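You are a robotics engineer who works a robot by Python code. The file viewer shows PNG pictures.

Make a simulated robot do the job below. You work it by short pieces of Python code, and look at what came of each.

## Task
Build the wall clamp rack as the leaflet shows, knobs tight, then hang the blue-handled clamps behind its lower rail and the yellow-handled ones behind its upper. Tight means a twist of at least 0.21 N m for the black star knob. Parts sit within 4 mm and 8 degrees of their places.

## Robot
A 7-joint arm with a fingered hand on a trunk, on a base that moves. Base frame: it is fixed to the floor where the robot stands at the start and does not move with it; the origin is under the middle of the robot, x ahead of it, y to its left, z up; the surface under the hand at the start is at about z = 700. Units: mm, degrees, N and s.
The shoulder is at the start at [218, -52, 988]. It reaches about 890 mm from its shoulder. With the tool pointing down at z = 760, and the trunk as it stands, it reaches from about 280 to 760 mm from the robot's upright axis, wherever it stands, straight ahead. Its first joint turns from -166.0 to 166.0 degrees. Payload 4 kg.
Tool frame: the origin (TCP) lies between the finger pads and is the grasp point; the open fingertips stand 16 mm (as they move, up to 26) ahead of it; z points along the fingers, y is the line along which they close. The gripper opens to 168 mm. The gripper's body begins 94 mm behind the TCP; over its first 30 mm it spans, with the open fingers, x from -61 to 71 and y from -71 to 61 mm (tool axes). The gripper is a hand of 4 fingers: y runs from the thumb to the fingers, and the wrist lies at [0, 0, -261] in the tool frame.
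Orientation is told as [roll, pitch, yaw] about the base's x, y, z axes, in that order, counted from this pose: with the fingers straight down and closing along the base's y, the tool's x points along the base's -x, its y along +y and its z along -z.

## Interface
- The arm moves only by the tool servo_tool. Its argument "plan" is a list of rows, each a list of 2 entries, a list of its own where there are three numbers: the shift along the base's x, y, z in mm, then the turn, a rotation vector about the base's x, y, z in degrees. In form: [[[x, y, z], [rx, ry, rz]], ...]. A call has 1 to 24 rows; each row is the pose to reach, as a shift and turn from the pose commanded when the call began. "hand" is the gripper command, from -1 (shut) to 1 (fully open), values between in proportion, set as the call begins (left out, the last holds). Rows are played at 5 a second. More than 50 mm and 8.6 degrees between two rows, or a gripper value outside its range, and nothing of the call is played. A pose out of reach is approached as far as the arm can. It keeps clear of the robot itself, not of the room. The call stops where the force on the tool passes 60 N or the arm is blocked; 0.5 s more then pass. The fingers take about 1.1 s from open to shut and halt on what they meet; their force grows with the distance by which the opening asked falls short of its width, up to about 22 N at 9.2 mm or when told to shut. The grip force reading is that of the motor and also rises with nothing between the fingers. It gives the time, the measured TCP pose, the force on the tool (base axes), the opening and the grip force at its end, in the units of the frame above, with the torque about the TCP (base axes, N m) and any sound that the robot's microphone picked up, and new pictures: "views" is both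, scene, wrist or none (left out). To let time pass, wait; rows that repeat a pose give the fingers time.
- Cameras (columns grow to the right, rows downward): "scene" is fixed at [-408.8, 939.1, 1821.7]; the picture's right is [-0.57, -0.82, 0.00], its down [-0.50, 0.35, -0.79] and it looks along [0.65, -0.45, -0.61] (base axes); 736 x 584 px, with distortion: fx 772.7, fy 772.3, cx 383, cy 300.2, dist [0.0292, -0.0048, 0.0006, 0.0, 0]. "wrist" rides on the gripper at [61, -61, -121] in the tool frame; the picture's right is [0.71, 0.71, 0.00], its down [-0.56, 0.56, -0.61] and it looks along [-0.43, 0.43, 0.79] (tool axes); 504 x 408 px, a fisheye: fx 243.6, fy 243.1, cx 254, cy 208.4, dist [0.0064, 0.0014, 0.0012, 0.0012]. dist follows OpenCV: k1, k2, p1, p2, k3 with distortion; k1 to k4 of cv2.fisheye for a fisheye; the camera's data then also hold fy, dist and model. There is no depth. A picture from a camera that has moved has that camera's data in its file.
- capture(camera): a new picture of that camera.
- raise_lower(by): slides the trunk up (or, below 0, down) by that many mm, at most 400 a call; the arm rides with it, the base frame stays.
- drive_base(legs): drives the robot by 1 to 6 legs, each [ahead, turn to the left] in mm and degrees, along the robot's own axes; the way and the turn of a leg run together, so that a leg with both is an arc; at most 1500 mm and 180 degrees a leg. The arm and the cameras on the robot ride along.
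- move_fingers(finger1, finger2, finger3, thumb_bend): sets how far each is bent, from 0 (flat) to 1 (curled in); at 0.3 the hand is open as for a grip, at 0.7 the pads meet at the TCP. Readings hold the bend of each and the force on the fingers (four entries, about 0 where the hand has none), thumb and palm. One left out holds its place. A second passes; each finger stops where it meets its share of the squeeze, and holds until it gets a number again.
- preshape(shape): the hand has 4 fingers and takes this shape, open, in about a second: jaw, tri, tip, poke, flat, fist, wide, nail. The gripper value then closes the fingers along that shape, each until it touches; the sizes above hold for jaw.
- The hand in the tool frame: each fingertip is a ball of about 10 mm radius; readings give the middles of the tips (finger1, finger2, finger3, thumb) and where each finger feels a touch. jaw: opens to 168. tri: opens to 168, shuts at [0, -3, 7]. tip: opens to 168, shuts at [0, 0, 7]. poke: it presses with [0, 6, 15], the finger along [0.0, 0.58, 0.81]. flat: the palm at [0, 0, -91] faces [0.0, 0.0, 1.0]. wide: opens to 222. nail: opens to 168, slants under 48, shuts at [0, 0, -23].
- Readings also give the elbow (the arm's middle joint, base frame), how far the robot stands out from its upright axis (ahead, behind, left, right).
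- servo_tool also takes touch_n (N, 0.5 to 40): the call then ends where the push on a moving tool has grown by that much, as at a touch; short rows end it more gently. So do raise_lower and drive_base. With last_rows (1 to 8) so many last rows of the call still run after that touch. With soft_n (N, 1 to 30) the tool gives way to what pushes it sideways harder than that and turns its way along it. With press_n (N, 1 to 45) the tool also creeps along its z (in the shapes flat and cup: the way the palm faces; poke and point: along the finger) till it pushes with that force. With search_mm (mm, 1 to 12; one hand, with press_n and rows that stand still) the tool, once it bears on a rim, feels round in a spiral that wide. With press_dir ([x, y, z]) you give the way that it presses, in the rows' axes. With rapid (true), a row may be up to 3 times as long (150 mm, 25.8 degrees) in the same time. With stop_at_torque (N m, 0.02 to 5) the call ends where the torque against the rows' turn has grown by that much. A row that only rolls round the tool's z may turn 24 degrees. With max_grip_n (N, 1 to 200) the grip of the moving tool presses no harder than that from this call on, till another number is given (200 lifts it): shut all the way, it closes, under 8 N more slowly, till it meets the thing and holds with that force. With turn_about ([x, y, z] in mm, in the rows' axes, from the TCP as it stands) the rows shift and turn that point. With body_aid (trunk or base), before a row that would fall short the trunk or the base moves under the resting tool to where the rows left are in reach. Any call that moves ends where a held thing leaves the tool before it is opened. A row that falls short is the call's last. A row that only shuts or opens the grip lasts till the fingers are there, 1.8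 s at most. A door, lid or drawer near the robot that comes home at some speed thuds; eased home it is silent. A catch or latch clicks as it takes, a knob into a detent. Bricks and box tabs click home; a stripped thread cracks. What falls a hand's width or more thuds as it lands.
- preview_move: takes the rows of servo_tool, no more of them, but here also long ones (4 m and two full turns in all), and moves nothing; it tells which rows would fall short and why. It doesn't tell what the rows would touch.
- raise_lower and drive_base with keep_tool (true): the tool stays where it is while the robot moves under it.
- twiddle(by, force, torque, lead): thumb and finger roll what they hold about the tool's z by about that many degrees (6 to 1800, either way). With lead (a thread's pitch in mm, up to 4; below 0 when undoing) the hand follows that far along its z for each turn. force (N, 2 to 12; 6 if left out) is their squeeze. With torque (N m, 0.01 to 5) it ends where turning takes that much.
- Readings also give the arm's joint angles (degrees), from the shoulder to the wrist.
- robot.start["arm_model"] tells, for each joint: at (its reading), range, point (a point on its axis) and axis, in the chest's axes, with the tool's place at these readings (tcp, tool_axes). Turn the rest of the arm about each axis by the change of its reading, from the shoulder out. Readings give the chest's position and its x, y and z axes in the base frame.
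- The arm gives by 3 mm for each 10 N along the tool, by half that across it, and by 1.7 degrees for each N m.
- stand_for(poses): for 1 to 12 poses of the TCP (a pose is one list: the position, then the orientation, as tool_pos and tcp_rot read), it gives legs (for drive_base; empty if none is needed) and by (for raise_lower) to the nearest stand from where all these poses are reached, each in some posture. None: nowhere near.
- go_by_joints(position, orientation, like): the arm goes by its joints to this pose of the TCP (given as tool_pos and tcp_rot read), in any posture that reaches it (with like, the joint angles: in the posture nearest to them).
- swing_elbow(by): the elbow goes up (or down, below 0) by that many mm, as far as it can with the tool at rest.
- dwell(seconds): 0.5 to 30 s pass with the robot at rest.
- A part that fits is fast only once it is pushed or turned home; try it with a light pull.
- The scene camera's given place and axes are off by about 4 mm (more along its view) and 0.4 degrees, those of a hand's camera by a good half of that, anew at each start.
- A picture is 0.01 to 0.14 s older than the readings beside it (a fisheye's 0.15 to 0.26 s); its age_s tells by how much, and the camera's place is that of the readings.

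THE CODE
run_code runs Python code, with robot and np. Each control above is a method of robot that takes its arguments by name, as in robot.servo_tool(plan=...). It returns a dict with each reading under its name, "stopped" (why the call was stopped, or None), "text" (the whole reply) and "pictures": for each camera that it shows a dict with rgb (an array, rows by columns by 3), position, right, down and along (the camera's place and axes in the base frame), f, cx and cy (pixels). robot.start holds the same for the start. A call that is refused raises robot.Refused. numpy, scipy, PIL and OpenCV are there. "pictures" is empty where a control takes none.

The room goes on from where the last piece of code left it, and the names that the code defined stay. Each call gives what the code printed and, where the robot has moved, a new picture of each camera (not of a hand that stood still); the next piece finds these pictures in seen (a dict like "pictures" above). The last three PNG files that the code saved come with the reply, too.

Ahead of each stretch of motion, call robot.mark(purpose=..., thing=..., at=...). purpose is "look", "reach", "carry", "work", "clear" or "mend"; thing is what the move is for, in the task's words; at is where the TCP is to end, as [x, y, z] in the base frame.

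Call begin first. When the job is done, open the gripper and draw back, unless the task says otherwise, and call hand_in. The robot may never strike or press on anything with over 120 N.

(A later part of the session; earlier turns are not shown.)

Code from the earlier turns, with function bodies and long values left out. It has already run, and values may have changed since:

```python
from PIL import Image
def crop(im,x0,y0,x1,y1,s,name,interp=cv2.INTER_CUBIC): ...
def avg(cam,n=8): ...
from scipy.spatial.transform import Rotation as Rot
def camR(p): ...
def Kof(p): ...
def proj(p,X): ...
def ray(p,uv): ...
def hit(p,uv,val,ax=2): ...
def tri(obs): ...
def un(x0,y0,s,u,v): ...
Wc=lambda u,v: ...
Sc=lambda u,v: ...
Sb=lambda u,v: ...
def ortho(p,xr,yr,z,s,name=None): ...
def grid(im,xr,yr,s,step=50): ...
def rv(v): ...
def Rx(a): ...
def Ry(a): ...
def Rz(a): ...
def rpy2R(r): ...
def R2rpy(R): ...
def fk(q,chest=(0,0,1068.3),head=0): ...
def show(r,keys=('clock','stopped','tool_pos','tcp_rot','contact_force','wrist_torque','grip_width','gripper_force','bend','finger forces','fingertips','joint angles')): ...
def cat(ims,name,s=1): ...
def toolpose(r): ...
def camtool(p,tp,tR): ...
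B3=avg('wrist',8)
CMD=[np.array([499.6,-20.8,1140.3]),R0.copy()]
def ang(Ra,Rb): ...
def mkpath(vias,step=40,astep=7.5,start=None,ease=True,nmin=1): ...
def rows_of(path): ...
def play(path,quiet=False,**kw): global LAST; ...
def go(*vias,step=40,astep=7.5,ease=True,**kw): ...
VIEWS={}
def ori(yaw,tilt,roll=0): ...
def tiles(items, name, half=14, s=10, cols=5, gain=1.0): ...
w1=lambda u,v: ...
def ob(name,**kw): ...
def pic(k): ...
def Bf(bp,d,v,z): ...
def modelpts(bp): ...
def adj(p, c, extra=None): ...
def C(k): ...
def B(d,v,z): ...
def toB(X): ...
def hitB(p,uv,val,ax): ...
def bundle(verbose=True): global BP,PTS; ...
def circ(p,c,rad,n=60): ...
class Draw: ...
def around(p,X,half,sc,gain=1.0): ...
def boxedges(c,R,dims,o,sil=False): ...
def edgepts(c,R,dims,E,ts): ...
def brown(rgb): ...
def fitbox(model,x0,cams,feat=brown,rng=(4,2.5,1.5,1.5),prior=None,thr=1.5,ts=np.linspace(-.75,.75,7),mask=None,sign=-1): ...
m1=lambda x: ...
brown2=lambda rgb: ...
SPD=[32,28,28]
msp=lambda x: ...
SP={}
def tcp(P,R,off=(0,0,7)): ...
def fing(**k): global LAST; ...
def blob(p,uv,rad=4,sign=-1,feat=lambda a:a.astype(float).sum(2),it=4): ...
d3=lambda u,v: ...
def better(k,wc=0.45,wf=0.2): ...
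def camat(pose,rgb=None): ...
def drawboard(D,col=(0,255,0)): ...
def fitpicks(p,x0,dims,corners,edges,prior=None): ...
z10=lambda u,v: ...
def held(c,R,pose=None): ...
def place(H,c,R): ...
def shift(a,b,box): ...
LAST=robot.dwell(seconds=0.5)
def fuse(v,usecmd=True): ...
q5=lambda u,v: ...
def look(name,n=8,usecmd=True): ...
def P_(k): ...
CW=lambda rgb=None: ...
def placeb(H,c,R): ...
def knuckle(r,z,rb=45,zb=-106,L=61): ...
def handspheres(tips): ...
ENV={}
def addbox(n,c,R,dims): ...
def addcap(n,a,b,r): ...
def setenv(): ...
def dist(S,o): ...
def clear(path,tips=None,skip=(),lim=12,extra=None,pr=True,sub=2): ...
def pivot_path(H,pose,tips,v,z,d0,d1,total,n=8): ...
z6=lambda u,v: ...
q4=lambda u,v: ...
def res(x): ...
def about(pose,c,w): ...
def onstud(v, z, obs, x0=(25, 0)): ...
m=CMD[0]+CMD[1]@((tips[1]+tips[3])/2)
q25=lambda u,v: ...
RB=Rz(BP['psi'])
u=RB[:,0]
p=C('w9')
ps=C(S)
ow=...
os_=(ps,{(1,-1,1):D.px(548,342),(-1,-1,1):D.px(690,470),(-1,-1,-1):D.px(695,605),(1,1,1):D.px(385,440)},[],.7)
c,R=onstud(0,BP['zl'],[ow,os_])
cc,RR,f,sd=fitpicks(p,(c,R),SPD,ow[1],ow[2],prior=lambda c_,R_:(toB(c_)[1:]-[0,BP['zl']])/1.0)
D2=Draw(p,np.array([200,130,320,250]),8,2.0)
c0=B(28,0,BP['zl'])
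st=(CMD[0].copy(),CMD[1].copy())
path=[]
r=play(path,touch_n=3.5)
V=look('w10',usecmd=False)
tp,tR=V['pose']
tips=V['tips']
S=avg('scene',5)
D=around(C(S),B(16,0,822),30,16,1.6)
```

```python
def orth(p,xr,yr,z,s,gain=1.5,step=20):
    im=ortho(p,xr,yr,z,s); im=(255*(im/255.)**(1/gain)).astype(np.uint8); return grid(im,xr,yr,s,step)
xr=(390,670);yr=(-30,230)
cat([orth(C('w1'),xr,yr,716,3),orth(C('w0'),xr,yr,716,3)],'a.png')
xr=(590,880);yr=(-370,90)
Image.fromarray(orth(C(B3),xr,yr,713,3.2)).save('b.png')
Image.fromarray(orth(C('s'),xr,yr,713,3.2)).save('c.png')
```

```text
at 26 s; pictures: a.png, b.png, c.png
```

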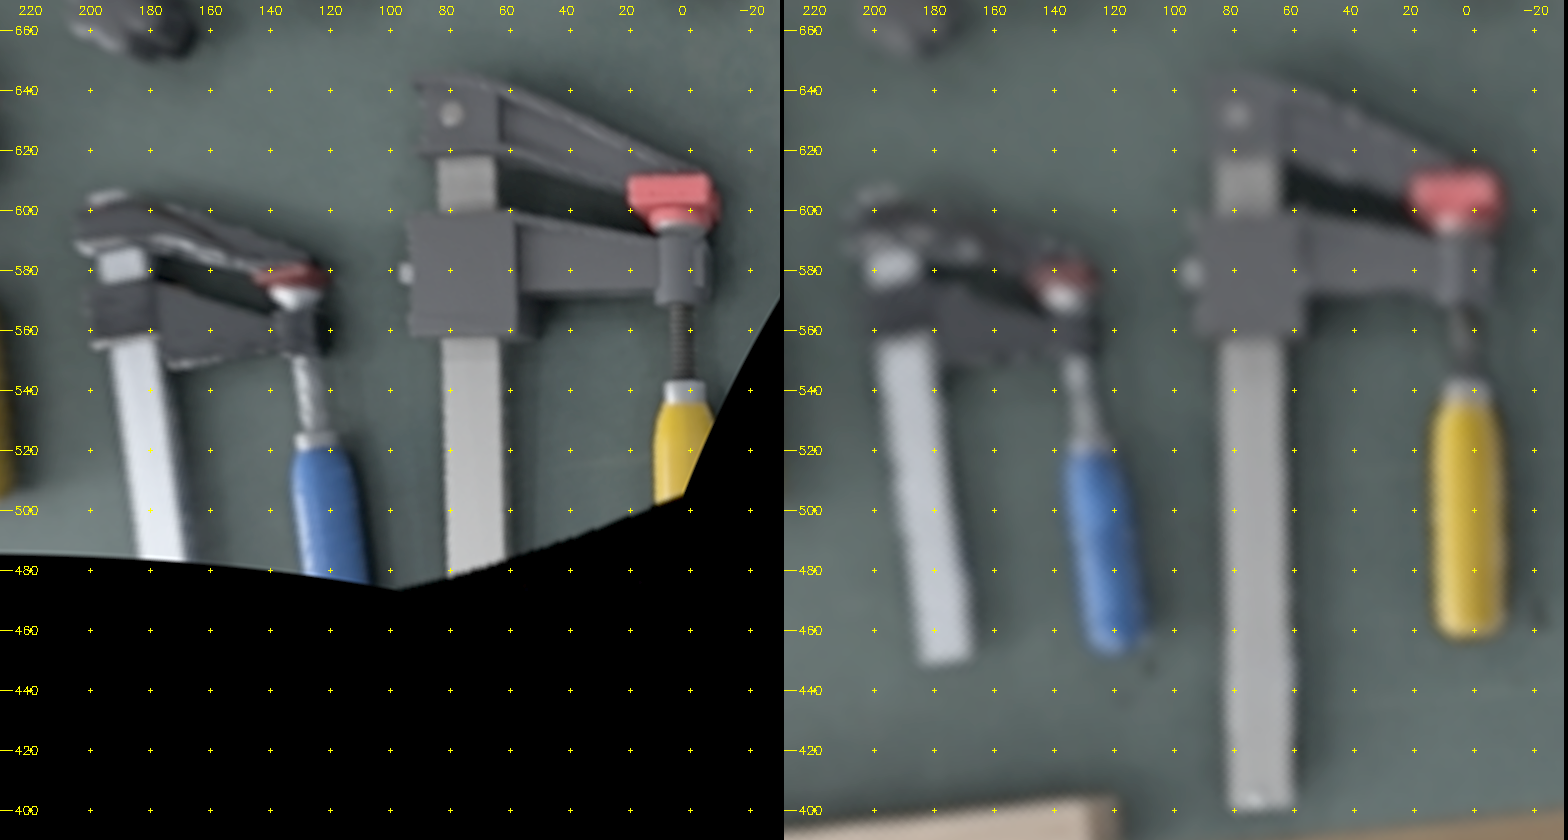

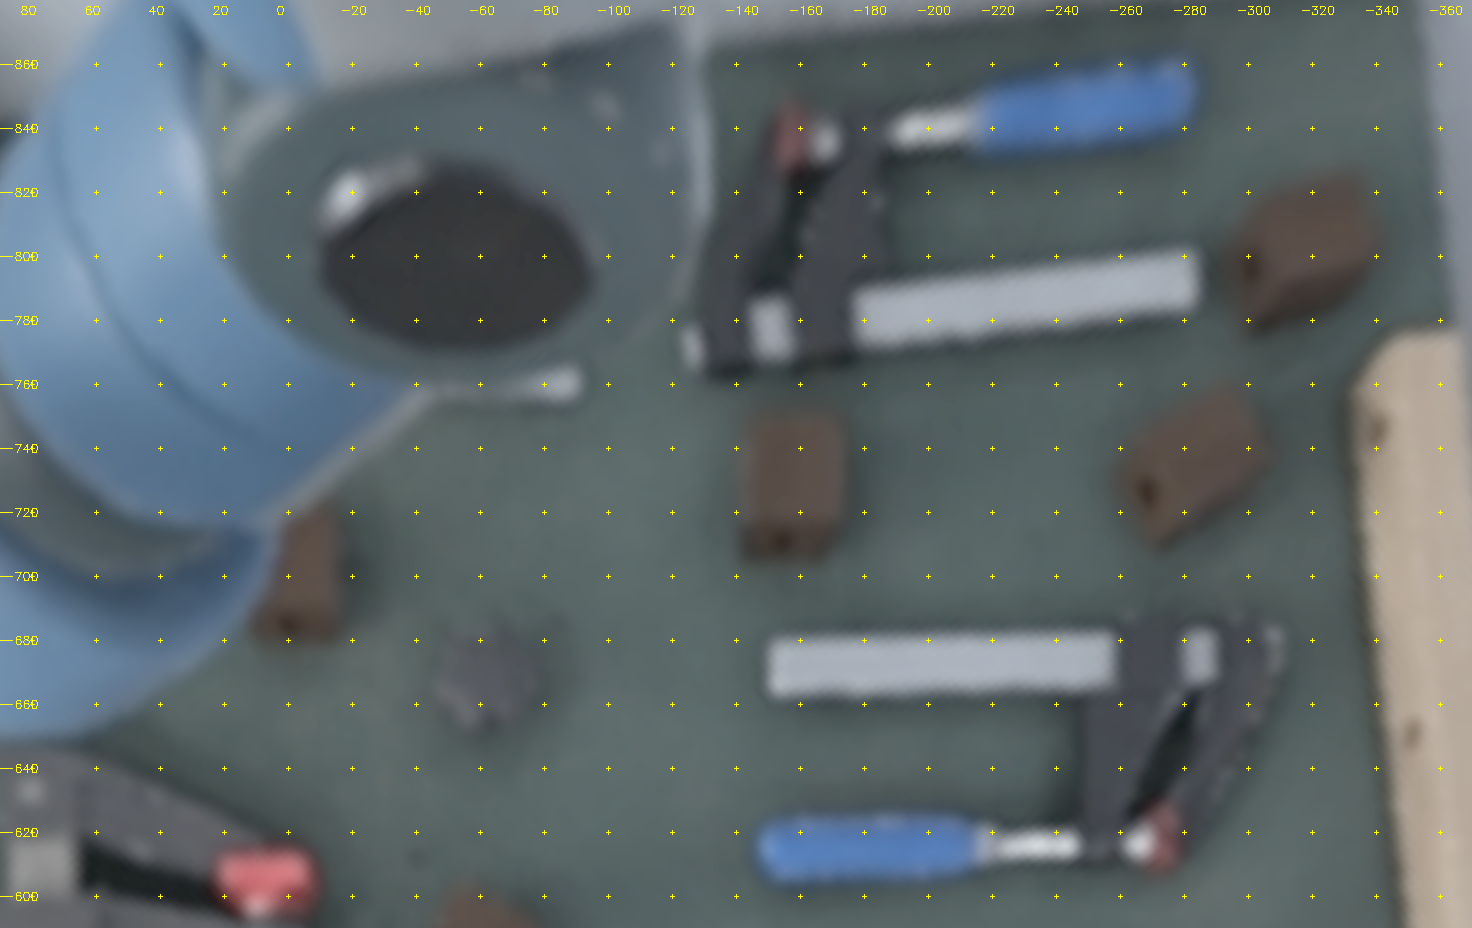

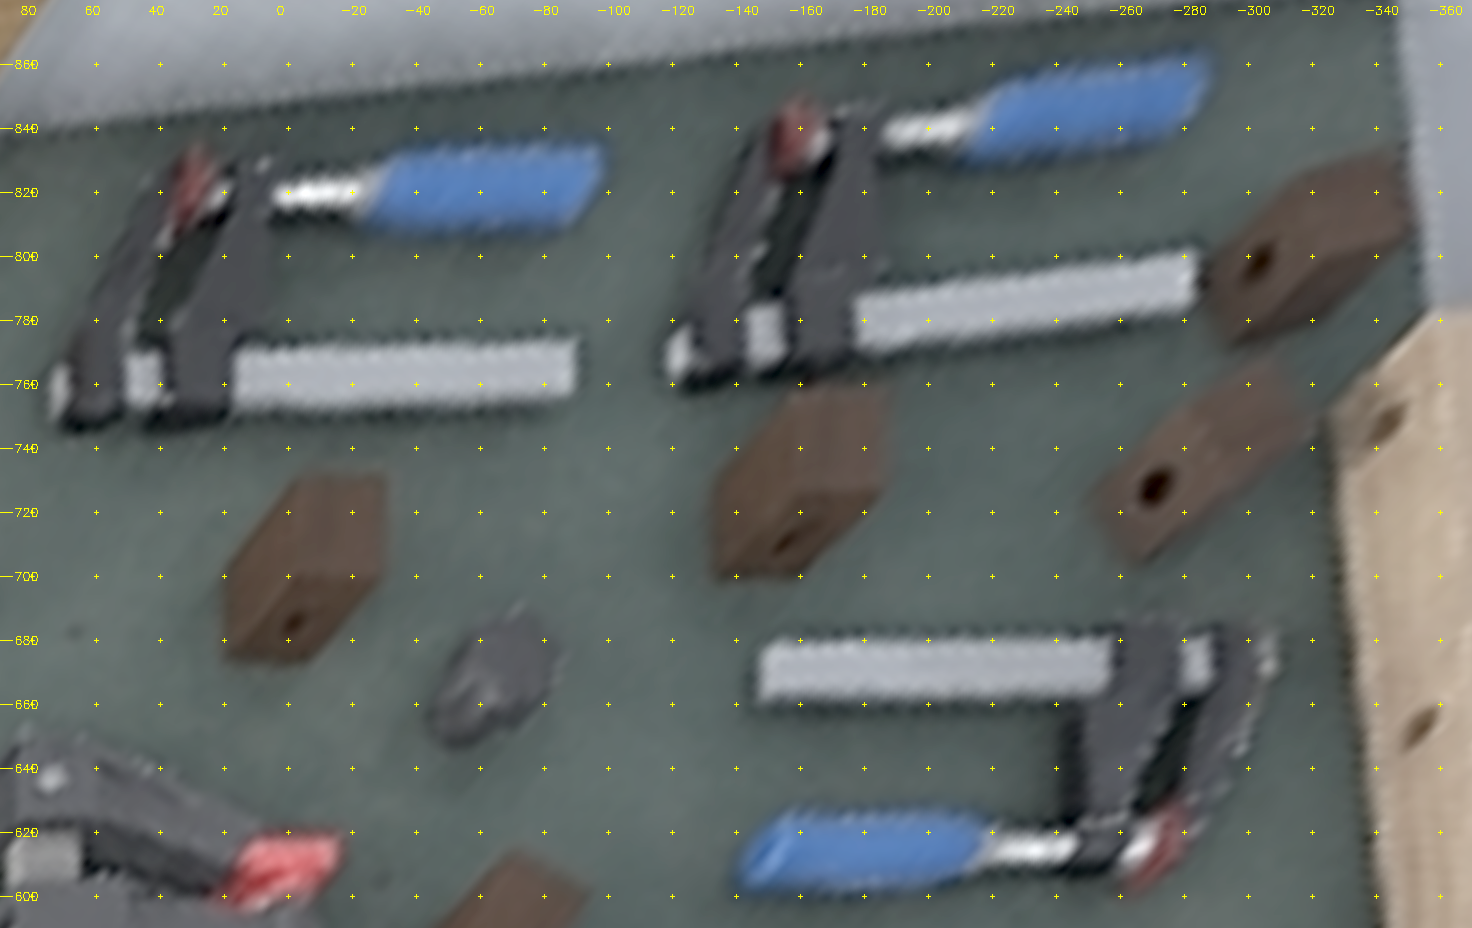

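```python
ZT=702.5
CL={'Y1':[644,75.5,181.3],'Y2':[676,342,186],'Y3':[543,-291,96.3],'Y4':[438,485,98],'B1':[760,68,-88.2],'B2':[771,-124,-82.2],'B3':[678,-309,92.5],'B4':[606,194,186.5],'B5':[528,465,188.5],'B6':[480,702,-82.5]}
def seg(a,b,w,t):
    a=np.array(a,float);b=np.array(b,float); d=b-a; return ('b',np.r_[(a+b)/2,0],Rz(np.degrees(np.arctan2(d[1],d[0]))),np.array([np.linalg.norm(d),w,t]))
def cap(a,b,r): return ('c',np.r_[a,0.],np.r_[b,0.],r)
CM={'B':dict(bar=seg((0,0),(160,0),17,5),fj=seg((11,-12),(11,12),16,14),fj2=seg((11,10),(31,62),13,13),pad=seg((36,46),(36,67),8,17),col=seg((41,-11),(41,11),20,14),arm=seg((47,11),(53,50),22,12),boss=seg((53,49),(53,65),18,16),screw=cap((62,57),(90,57),4.5),handle=cap((101,57),(151,57),9.8)),
    'Y':dict(bar=seg((0,0),(243,0),20,6),fj=seg((13,-15),(13,13),26,18),fj2=seg((14,10),(36,76),19,18),pad=seg((39,55),(39,84),14,26),col=seg((65.5,-19),(65.5,17),41,22),arm=seg((61,17),(62,63),23,14),boss=seg((63,63),(63,81),24,18),pin=cap((65,-19),(65,-22),3),screw=cap((75,72),(104,72),4.5),handle=cap((118,72),(176,72),11.5))}
CZ={'B':ZT+9.5,'Y':ZT+12.5}
def clampose(n): x,y,h=CL[n]; return np.array([x,y,CZ[n[0]]]),Rz(h)
def addclamp(n,pose=None):
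    c,R=pose or clampose(n)
    for k,o in CM[n[0]].items():
        if o[0]=='b': addbox(n+k,c+R@o[1],R@o[2],o[3])
        else: addcap(n+k,c+R@o[1],c+R@o[2],o[3])
def drop(pre):
    for k in [k for k in ENV if k.startswith(pre)]: del ENV[k]
def drawenv(D,pre='',col=(0,255,0)):
    for k,o in ENV.items():
        if not k.startswith(pre): continue
        if o[0]=='b': D.box3(o[1],o[2],o[3]*2,col)
        else: D.ball(o[1],o[3],col); D.ball(o[2],o[3],col); D.line([o[1],o[2]],col)
for n in CL: addclamp(n)
KN={1:[667,189],2:[693,128],3:[668,-61]}
for k,(x,y) in KN.items(): addbox('K%d'%k,[x,y,ZT+12],np.eye(3),[32,32,24])
for k in range(2,7): SP[k][2]=ZT+14; addbox('S%d'%k,*msp(SP[k]))
addbox('S1',B(16,0,BP['zl']),RB,SPD)
addbox('RA',[385,236,ZT+15],Rz(6.5),[20,234,30]); addbox('RB',[655,-355,ZT+15],Rz(96.3),[20,234,30])
D=Draw(C('s'),np.array([160,190,640,570]),3.2,1.2)
for pre in('B','Y','K','S','R'): drawenv(D,pre)
D.save('a.png')
TUCK=[[20.5,0,-26],[0,31,7],[22.7,0,-52.3],[0,-31,7]]
for k in range(2,7):
    s=SP[k]
    for fl in(0,180):
        for th in(30,33):
            R=ori(s[3]+fl,th); P=s[:3]+Rz(s[3]+fl)@np.array([-4,0,3])
            print(k,fl,th,clear([tcp(P,R)],TUCK,skip=('S%d'%k,),pr=False,lim=8))
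for v in(-BP['sp'],BP['sp']):
    for th in(30,33): print(v,th,clear([tcp(B(d+4,v,BP['zl']+3),ori(BP['psi'],th)) for d in(85,70,50,30,16)],TUCK,pr=False))
```

```text
2 0 30 {'table': (7.5, 'f2t', 0), 'Y1pad': (2.6, 'f2d', 0), 'Y1boss': (3.2, 'f2d', 0), 'Y1handle': (-2.6, 'f1k', 0)}
2 0 33 {'table': (7.5, 'f2t', 0), 'Y1pad': (2.7, 'f2d', 0), 'Y1boss': (2.8, 'f2d', 0), 'Y1handle': (-7.3, 'f1k', 0)}
2 180 30 {'table': (7.5, 'f2t', 0)}
2 180 33 {'table': (7.5, 'f2t', 0)}
3 0 30 {'table': (7.5, 'f2t', 0), 'B3handle': (4.5, 'f1k', 0)}
3 0 33 {'table': (7.5, 'f2t', 0), 'B3bar': (7.3, 'f1d', 0), 'B3handle': (0.1, 'f1k', 0)}
3 180 30 {'wall': (-30.2, 'wrist', 0), 'table': (7.5, 'f2t', 0), 'B2fj2': (4.6, 'f1k', 0), 'B2pad': (1.9, 'f1k', 0), 'B2col': (5.9, 'f1d', 0), 'B2arm': (4.7, 'f1k', 0), 'B2boss': (3.4, 'f1k', 0)}
3 180 33 {'wall': (-42.1, 'wrist', 0), 'table': (7.5, 'f2t', 0), 'B2bar': (7.9, 'f1d', 0), 'B2fj2': (-0.1, 'f1k', 0), 'B2pad': (-3.1, 'f1k', 0), 'B2col': (3.0, 'f1d', 0), 'B2arm': (-0.2, 'f1k', 0), 'B2boss': (-1.2, 'f1k', 0)}
4 0 30 {'table': (7.5, 'f2t', 0), 'B3bar': (6.0, 'f4d', 0), 'B3fj': (0.6, 'f4d', 0)}
4 0 33 {'table': (7.5, 'f2t', 0), 'B3bar': (2.9, 'f1k', 0), 'B3fj': (0.4, 'f4d', 0), 'B3col': (7.4, 'f4d', 0)}
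4 180 30 {'table': (7.5, 'f2t', 0), 'B2bar': (7.7, 'f4d', 0), 'B3fj': (7.1, 'f2d', 0), 'RB': (-8.3, 'f1d', 0)}
4 180 33 {'table': (7.5, 'f2t', 0), 'B2bar': (7.5, 'f4d', 0), 'B3fj': (7.2, 'f2d', 0), 'RB': (-11.6, 'f1d', 0)}
5 0 30 {'table': (7.5, 'f2t', 0), 'RB': (3.2, 'f4t', 0)}
5 0 33 {'table': (7.5, 'f2t', 0), 'B2bar': (4.1, 'f1k', 0), 'RB': (3.2, 'f4t', 0)}
5 180 30 {'wall': (-8.9, 'cam', 0), 'table': (7.5, 'f2t', 0), 'RB': (-12.9, 'f2d', 0)}
5 180 33 {'wall': (-9.7, 'cam', 0), 'table': (7.5, 'f2t', 0), 'RB': (-13.2, 'f2d', 0)}
6 0 30 {'table': (7.5, 'f2t', 0), 'Y4bar': (1.9, 'f2d', 0), 'B6bar': (7.9, 'f1k', 0), 'B6fj': (6.2, 'f1d', 0), 'B6col': (3.9, 'f1d', 0), 'B6arm': (5.8, 'f1k', 0)}
6 0 33 {'table': (7.5, 'f2t', 0), 'Y4bar': (1.9, 'f2d', 0), 'B6bar': (2.9, 'f1k', 0), 'B6fj': (3.5, 'f1d', 0), 'B6col': (-0.5, 'f1d', 0), 'B6arm': (1.5, 'f1k', 0)}
6 180 30 {'table': (7.5, 'f2t', 0), 'Y4bar': (-0.0, 'f4d', 0)}
6 180 33 {'table': (7.5, 'f2t', 0), 'Y4bar': (-0.1, 'f4d', 0)}
-94.6717679493572 30 {'studLR': (5.7, 'f1d', 4), 'board': (1.9, 'f3k', 4)}
-94.6717679493572 33 {'studLR': (3.7, 'f1d', 4), 'board': (5.3, 'f3k', 4)}
94.6717679493572 30 {'leaf': (-10.6, 'f2k', 0), 'studLL': (5.7, 'f1d', 4), 'board': (1.9, 'f3k', 4)}
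94.6717679493572 33 {'leaf': (-10.7, 'f2k', np.float64(0.5)), 'studLL': (3.7, 'f1d', 4), 'board': (5.3, 'f3k', 4)}
at 26 s; pictures: a.png
```

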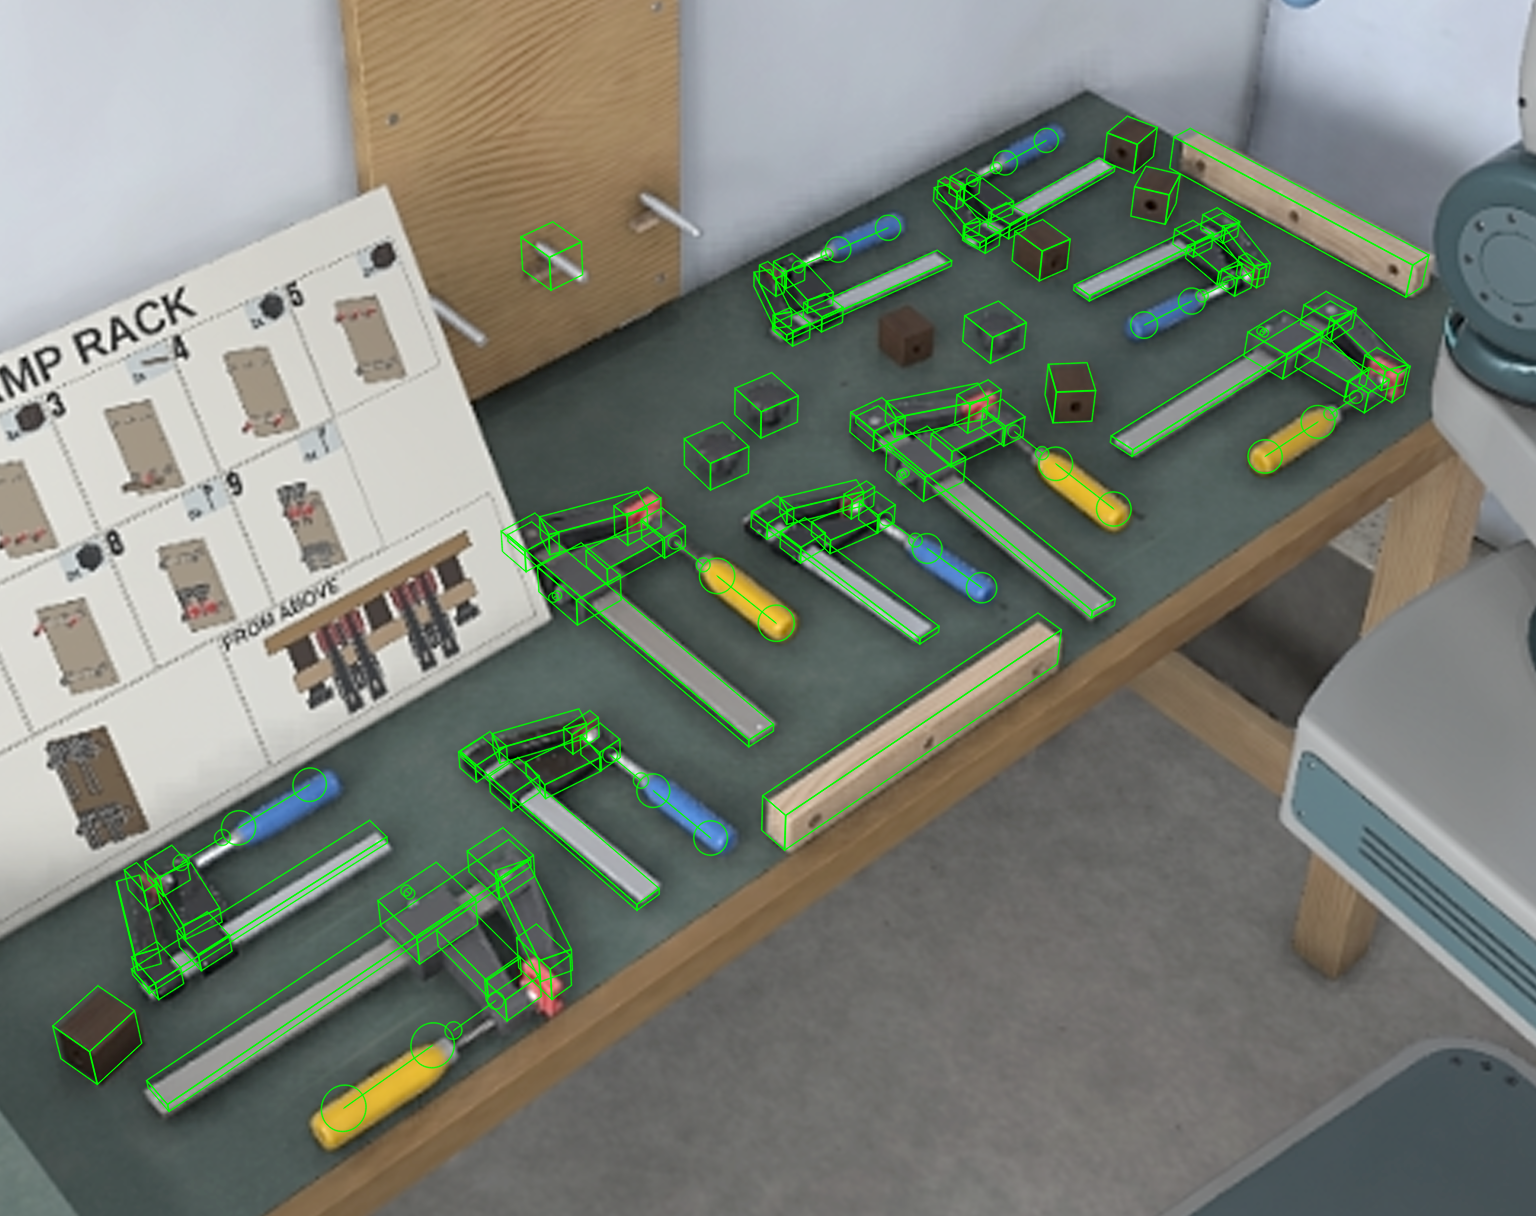

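```python
CL['Y4']=[430,485,97.8]; addclamp('Y4'); CL['B6']=[477,702,-82.5]; addclamp('B6')
TUCK=[[-22.7,0,-52.3],[0,28,7],[-3.4,0,-23.5],[0,-28,7]]
for k in range(2,7):
    s=SP[k]
    for fl in(0,180):
        for th in(42,46):
            if fl and k in(3,4,5): continue
            R=ori(s[3]+fl,th); P=s[:3]+Rz(s[3]+fl)@np.array([-4,0,4])
            print(k,fl,th,clear([tcp(P,R)],TUCK,skip=('S%d'%k,'table'),pr=False,lim=9))
for v in(-BP['sp'],BP['sp']):
    for th in(42,46): print(v,th,clear([tcp(B(d+4,v,BP['zl']+4),ori(BP['psi'],th)) for d in(85,70,50,30,16)],TUCK,pr=False))
```

```text
2 0 42 {'Y1pad': (5.7, 'f2d', 0), 'Y1boss': (2.7, 'f2d', 0), 'Y1handle': (8.1, 'f1k', 0)}
2 0 46 {'Y1pad': (5.8, 'f2d', 0), 'Y1boss': (1.6, 'f2d', 0), 'Y1handle': (5.2, 'f1k', 0)}
2 180 42 {}
2 180 46 {'K3': (9.0, 'f1k', 0)}
3 0 42 {'B3bar': (8.4, 'f1k', 0)}
3 0 46 {'B3bar': (4.2, 'f1k', 0)}
4 0 42 {'B3bar': (7.5, 'f4d', 0), 'B3fj': (1.9, 'f4d', 0), 'B3col': (5.9, 'f4d', 0)}
4 0 46 {'B3bar': (6.8, 'f4d', 0), 'B3fj': (1.3, 'f4d', 0), 'B3col': (5.0, 'f4d', 0)}
5 0 42 {'B2bar': (8.1, 'f1k', 0), 'S4': (6.5, 'f4d', 0), 'RB': (4.1, 'f4t', 0)}
5 0 46 {'B2bar': (3.7, 'f1k', 0), 'S4': (4.3, 'f4d', 0), 'RB': (4.1, 'f4t', 0)}
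6 0 42 {'B6bar': (8.1, 'f1k', 0), 'B6fj': (6.7, 'f1k', 0), 'B6col': (3.7, 'f1k', 0)}
6 0 46 {'B6bar': (3.6, 'f1k', 0), 'B6fj': (3.7, 'f1k', 0), 'B6fj2': (7.6, 'f1k', 0), 'B6col': (-0.8, 'f1k', 0), 'B6arm': (7.5, 'f1k', 0)}
6 180 42 {'Y4bar': (8.2, 'f4d', 0)}
6 180 46 {'Y4bar': (8.0, 'f4d', 0)}
-94.6717679493572 42 {'board': (0.1, 'f3k', 4)}
-94.6717679493572 46 {'board': (5.7, 'f3k', 4)}
94.6717679493572 42 {'leaf': (-8.8, 'f2k', np.float64(0.5)), 'board': (0.1, 'f3k', 4)}
94.6717679493572 46 {'leaf': (-8.8, 'f2k', np.float64(0.5)), 'board': (5.7, 'f3k', 4)}
at 26 s; pictures: none, as the robot has not moved
```

```python
s=SP[2]; R2=ori(s[3],43); P2=s[:3]+Rz(s[3])@np.array([-4,0,4])
robot.mark(purpose='clear',thing='first spacer',at=(CMD[0]-70*u).tolist())
fing(finger2=0.56,thumb_bend=0.655)
st=(CMD[0].copy(),CMD[1].copy())
mid=tcp(B(135,-45,835),ori(0,70))
path=mkpath([(st[0]-u*30,st[1]),mid]); clear(path[1:])
r=play(path)
robot.mark(purpose='reach',thing='second spacer',at=tcp(P2,R2)[0].tolist())
fing(finger3=1.0,finger2=0.61,thumb_bend=0.61)
path=mkpath([tcp(P2+Rz(s[3])@np.array([-5,0,40]),R2)]); path+=[path[-1]]; clear(path,TUCK)
r=play(path); print(r['touch'])
V=look('w11'); p=C('w11')
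D=Draw(p,np.array([0,0,504,408]),3,1.3); D.box3(*msp(s)); D.save('a.png')
```

```text
clock=27.7; stopped=None; contact_force=[-6.6, 1.9, 0.5]; grip_width=51.8; bend=[1.0, 0.57, 0.55, 0.64]; finger forces=[0.0, 0.0, 0.0, 0.0, 6.0, 0.0]; fingertips=[[-22.7, -0.5, -52.3], [0.4, 34.8, 11.8], [-41.4, -0.5, 6.9], [-0.3, -21.1, 5.9]]
clear {}
clock=29.4; stopped=None; tool_pos=[684.7, 176.7, 838.0]; tcp_rot=[-0.9, -70.0, 0.8]; contact_force=[0.2, -0.7, -0.5]; wrist_torque=[0.02, 0.02, 0.05]; grip_width=51.5; gripper_force=0.0; bend=[1.0, 0.54, 0.55, 0.64]; finger forces=[0.0, 0.0, 0.1, 0.1, 0.0, 0.0]; fingertips=[[-22.7, -0.5, -52.3], [0.5, 42.4, 8.1], [-41.4, -0.5, 6.9], [0.0, -19.7, 5.5]]; joint angles=[-62.2, 52.2, 51.8, 120.2, 19.0, -60.3, -70.2]
  err [0.4  1.19 0.61] [-0.31 -0.   -0.05]
clock=30.7; stopped=None; contact_force=[0.3, -0.4, 0.4]; grip_width=54.4; bend=[1.0, 0.61, 0.65, 0.6]; finger forces=[0.0, 0.0, 0.0, 0.1, 0.0, 0.1]; fingertips=[[-22.7, -0.5, -52.3], [0.4, 29.0, 7.5], [-22.6, -0.5, 2.1], [0.0, -28.7, 6.6]]
clear {}
clock=33.0; stopped=None; tool_pos=[569.2, -51.3, 765.2]; tcp_rot=[-0.4, -42.9, -30.0]; contact_force=[0.1, -0.6, -0.3]; wrist_torque=[0.01, 0.03, 0.02]; grip_width=55.1; gripper_force=0.0; bend=[1.0, 0.61, 0.85, 0.6]; finger forces=[0.1, 0.0, 0.0, 0.1, 0.1, 0.0]; fingertips=[[-23.1, 0.0, -52.8], [-0.6, 29.0, 6.3], [10.0, 0.6, -23.0], [0.0, -28.7, 6.6]]; joint angles=[-47.5, 62.6, 41.6, 134.3, 13.1, -37.0, -71.0]
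  err [ 0.7  -0.36 -0.42] [-0.2   0.23  0.26]
Traceback (most recent call last):
  File "code38", line 12, in <module>
    r=play(path); print(r['touch'])
                        ~^^^^^^^^^
KeyError: 'touch'
at 33 s; pictures: scene, wrist
```

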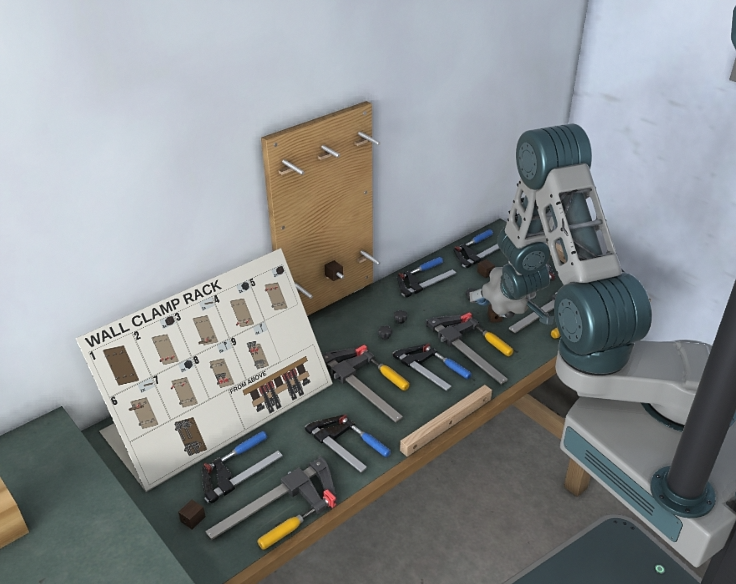

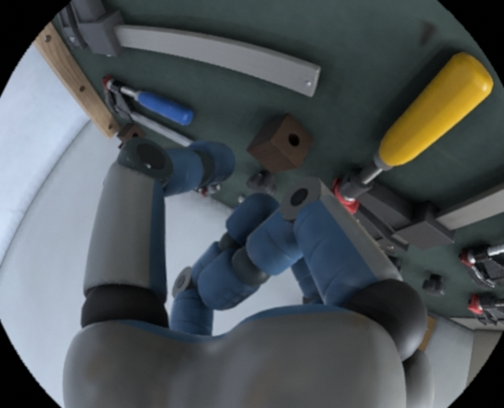

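```python
V=look('w11'); p=C('w11')
x,n,e=fitbox(lambda x:(np.array(x[:3]),Rz(x[3]),[31.6,27.3,27.3]),s,[p,C('w0'),C('s')],feat=brown2,prior=lambda x:[(x[2]-ZT-14)/1.0]); print(x,n,e,s)
D=Draw(p,np.array([0,0,504,408]),3,1.3); D.box3(*msp(x)); drawenv(D,'Y1',(255,255,0)); D.save('a.png')
tips=np.array(LAST['fingertips'])
for th in(38,40,42):
    R=ori(x[3],th); P=x[:3]+Rz(x[3])@np.array([-4,0,4])
    print(th,clear([tcp(P,R)],skip=('S2','table'),pr=False,lim=9),clear([tcp(B(20,-95,BP['zl']+4),ori(BP['psi'],th))],pr=False))
```

```text
[578.55 -58.01 716.32 -30.24] [42, 42, 42] 0.3011074420378459 [580.37 -57.94 716.5  -30.53]
38 {'Y1pad': (6.2, 'f2d', 0), 'Y1boss': (3.3, 'f2d', 0)} {'board': (3.6, 'f3k', 0), 'studLR': (7.5, 'f3t', 0)}
40 {'Y1pad': (6.3, 'f2d', 0), 'Y1boss': (2.8, 'f2d', 0)} {'board': (6.0, 'f3k', 0), 'studLR': (6.6, 'f3t', 0)}
42 {'Y1pad': (6.4, 'f2d', 0), 'Y1boss': (2.2, 'f2d', 0), 'Y1handle': (8.5, 'f1k', 0)} {'board': (8.5, 'f3k', 0), 'studLR': (5.6, 'f3t', 0)}
at 33 s; pictures: a.png
```

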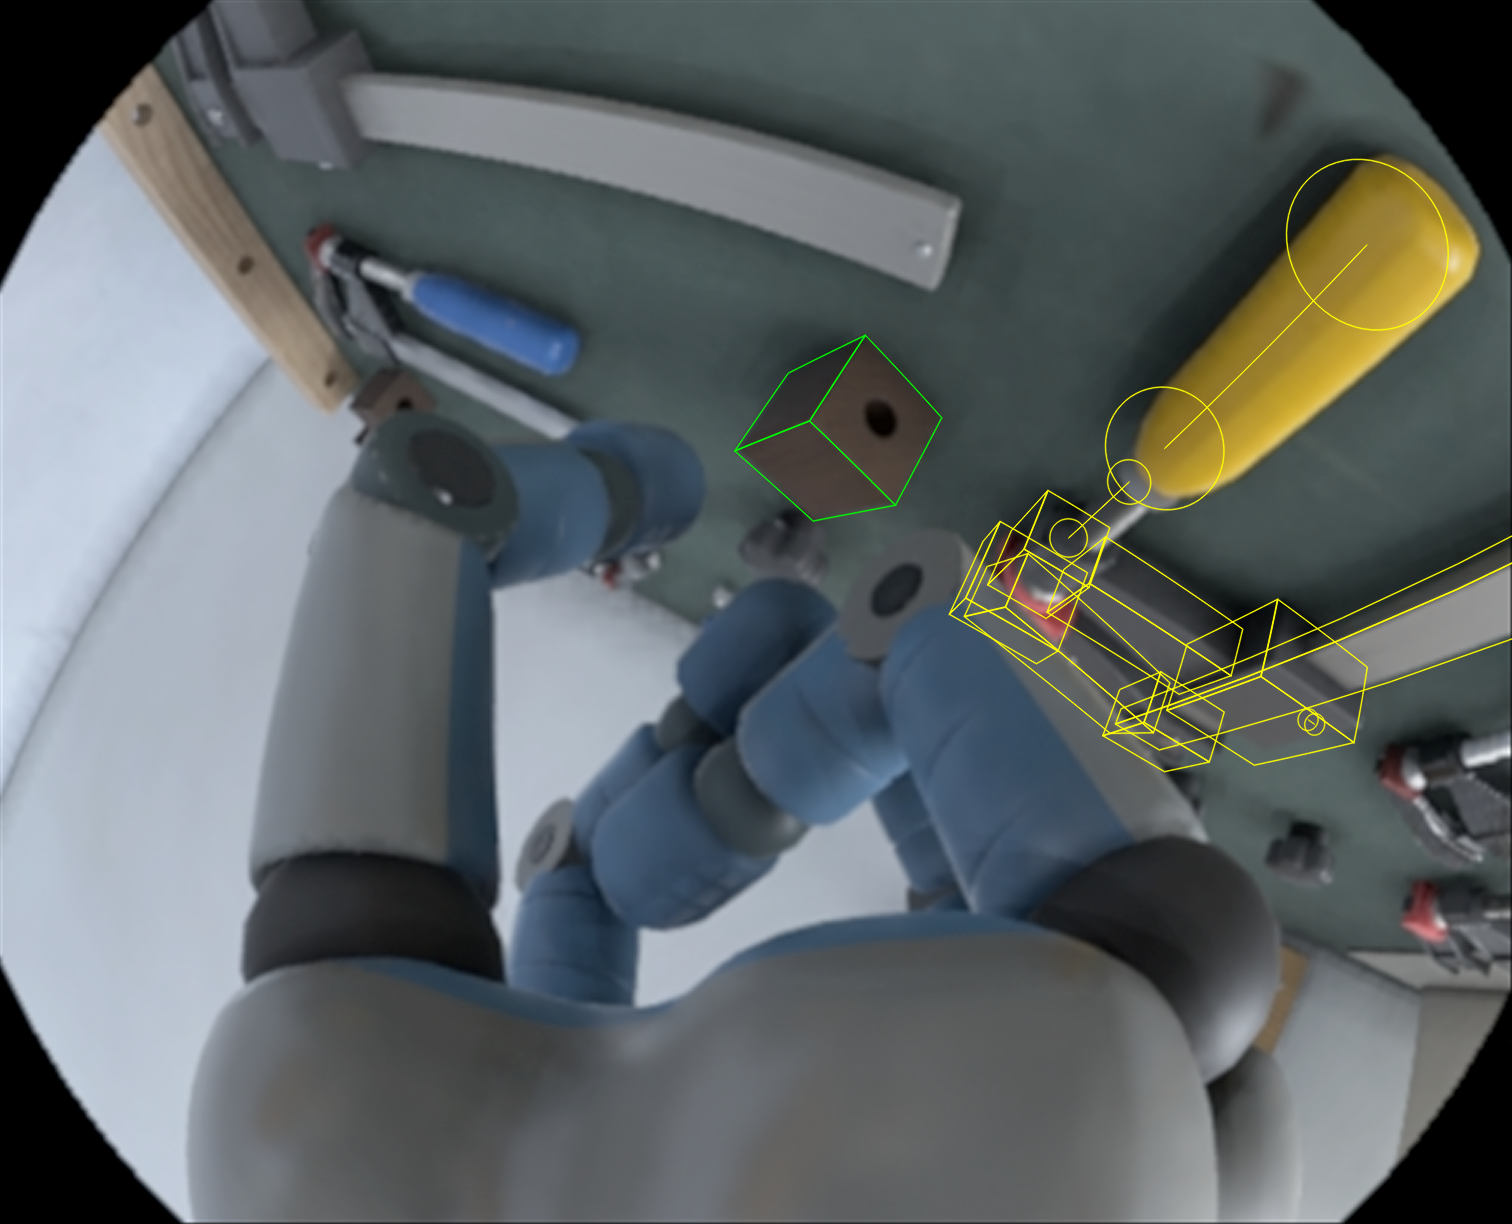

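```python
SP[2]=x; R=ori(x[3],40); P=x[:3]+Rz(x[3])@np.array([-4,0,3.5])
r=go(tcp(P,R),step=25)
r=fing(finger2=0.7,thumb_bend=0.655); print(r.get('touch'))
V=look('w12'); D=Draw(C('w12'),np.array([200,130,320,240]),8,1.8); D.box3(*msp(x)); D.save('a.png')
```

```text
clock=34.1; stopped=None; tool_pos=[571.9, -54.2, 725.0]; tcp_rot=[-0.2, -40.0, -29.6]; contact_force=[0.4, 2.2, 0.2]; wrist_torque=[0.01, -0.02, -0.01]; grip_width=56.8; gripper_force=0.1; bend=[1.0, 0.61, 0.87, 0.6]; finger forces=[0.1, 0.1, 0.0, 0.0, 0.0, 0.0]; fingertips=[[-22.4, -0.1, -55.4], [-0.6, 29.0, 6.3], [14.5, 0.5, -27.0], [0.0, -28.7, 6.6]]; joint angles=[-44.5, 60.4, 49.2, 129.7, 11.4, -37.6, -72.4]
  err [ 0.69 -0.47 -0.18] [-0.13  0.08  0.51]
clock=35.4; stopped=None; contact_force=[0.4, 0.3, 1.3]; grip_width=55.0; bend=[1.0, 0.63, 0.87, 0.66]; finger forces=[0.0, 1.9, 0.1, 0.0, 2.2, 0.1]; fingertips=[[-22.4, -0.1, -55.4], [-0.3, 24.4, 8.2], [14.1, 0.5, -28.5], [-0.4, -20.2, 7.0]]
[None, [0.4, 15.4, 7.9], None, [0.3, -12.2, 8.1]]
at 35 s; pictures: scene, wrist, a.png
```

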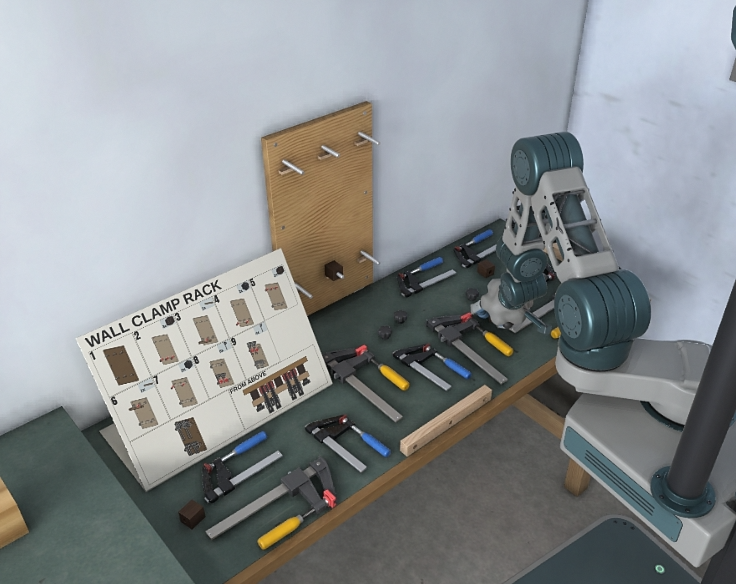

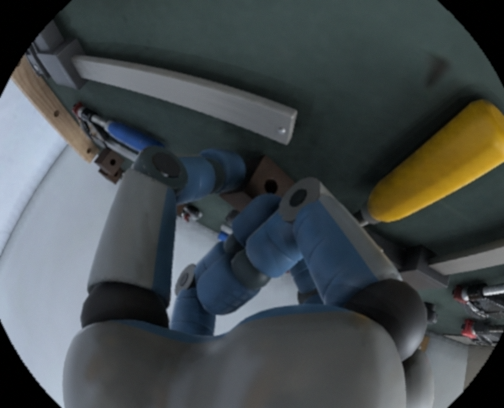

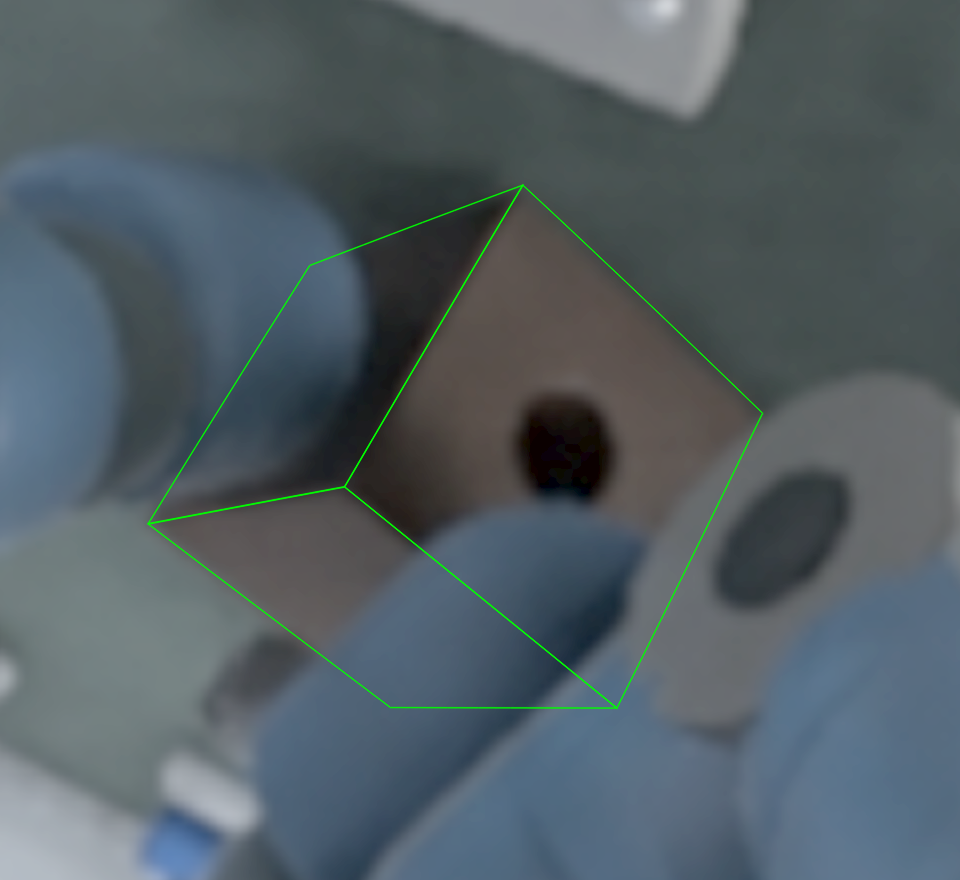

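```python
H=held(x[:3],Rz(x[3]),V['pose']); drop('S2')
end=place(H,B(84,-BP['sp'],BP['zl']+.5),RB)
robot.mark(purpose='carry',thing='second spacer to the lower right stud',at=end[0].tolist())
path=mkpath([(CMD[0]+[2,0,35],CMD[1]),place(H,B(125,-150,805),Rz(-5)),end]); path=[(CMD[0]+[0,0,4],CMD[1])]+path+[path[-1]]; clear(path[2:])
r=play(path); print(r.get('touch'))
V=look('w13'); D=Draw(CW(V['rgb']),np.array([200,130,320,240]),10,1.8); D.box3(*H,SPD); D.save('a.png')
D2=Draw(C('w13'),np.array([0,0,504,408]),2.5,1.2); drawboard(D2); D2.save('b.png')
```

```text
clear {}
clock=38.0; stopped=None; tool_pos=[742.6, 134.9, 830.9]; tcp_rot=[-0.3, -40.0, 7.3]; contact_force=[-0.1, -0.1, -0.2]; wrist_torque=[0.01, 0.02, 0.03]; grip_width=53.4; gripper_force=2.1; bend=[1.0, 0.62, 0.87, 0.65]; finger forces=[0.0, 2.1, 0.0, 0.1, 2.1, 0.0]; fingertips=[[-22.4, -0.1, -55.4], [0.0, 24.6, 9.6], [14.1, 0.5, -28.5], [-0.2, -18.2, 6.4]]; joint angles=[-40.2, 40.1, 39.9, 105.4, -4.2, -5.0, -95.8]
  err [ 2.64  3.34 -0.48] [-0.13 -0.    0.29]
[None, [-0.3, 16.4, 9.4], None, [0.6, -10.3, 7.5]]
at 38 s; pictures: scene, wrist, a.png, b.png
```

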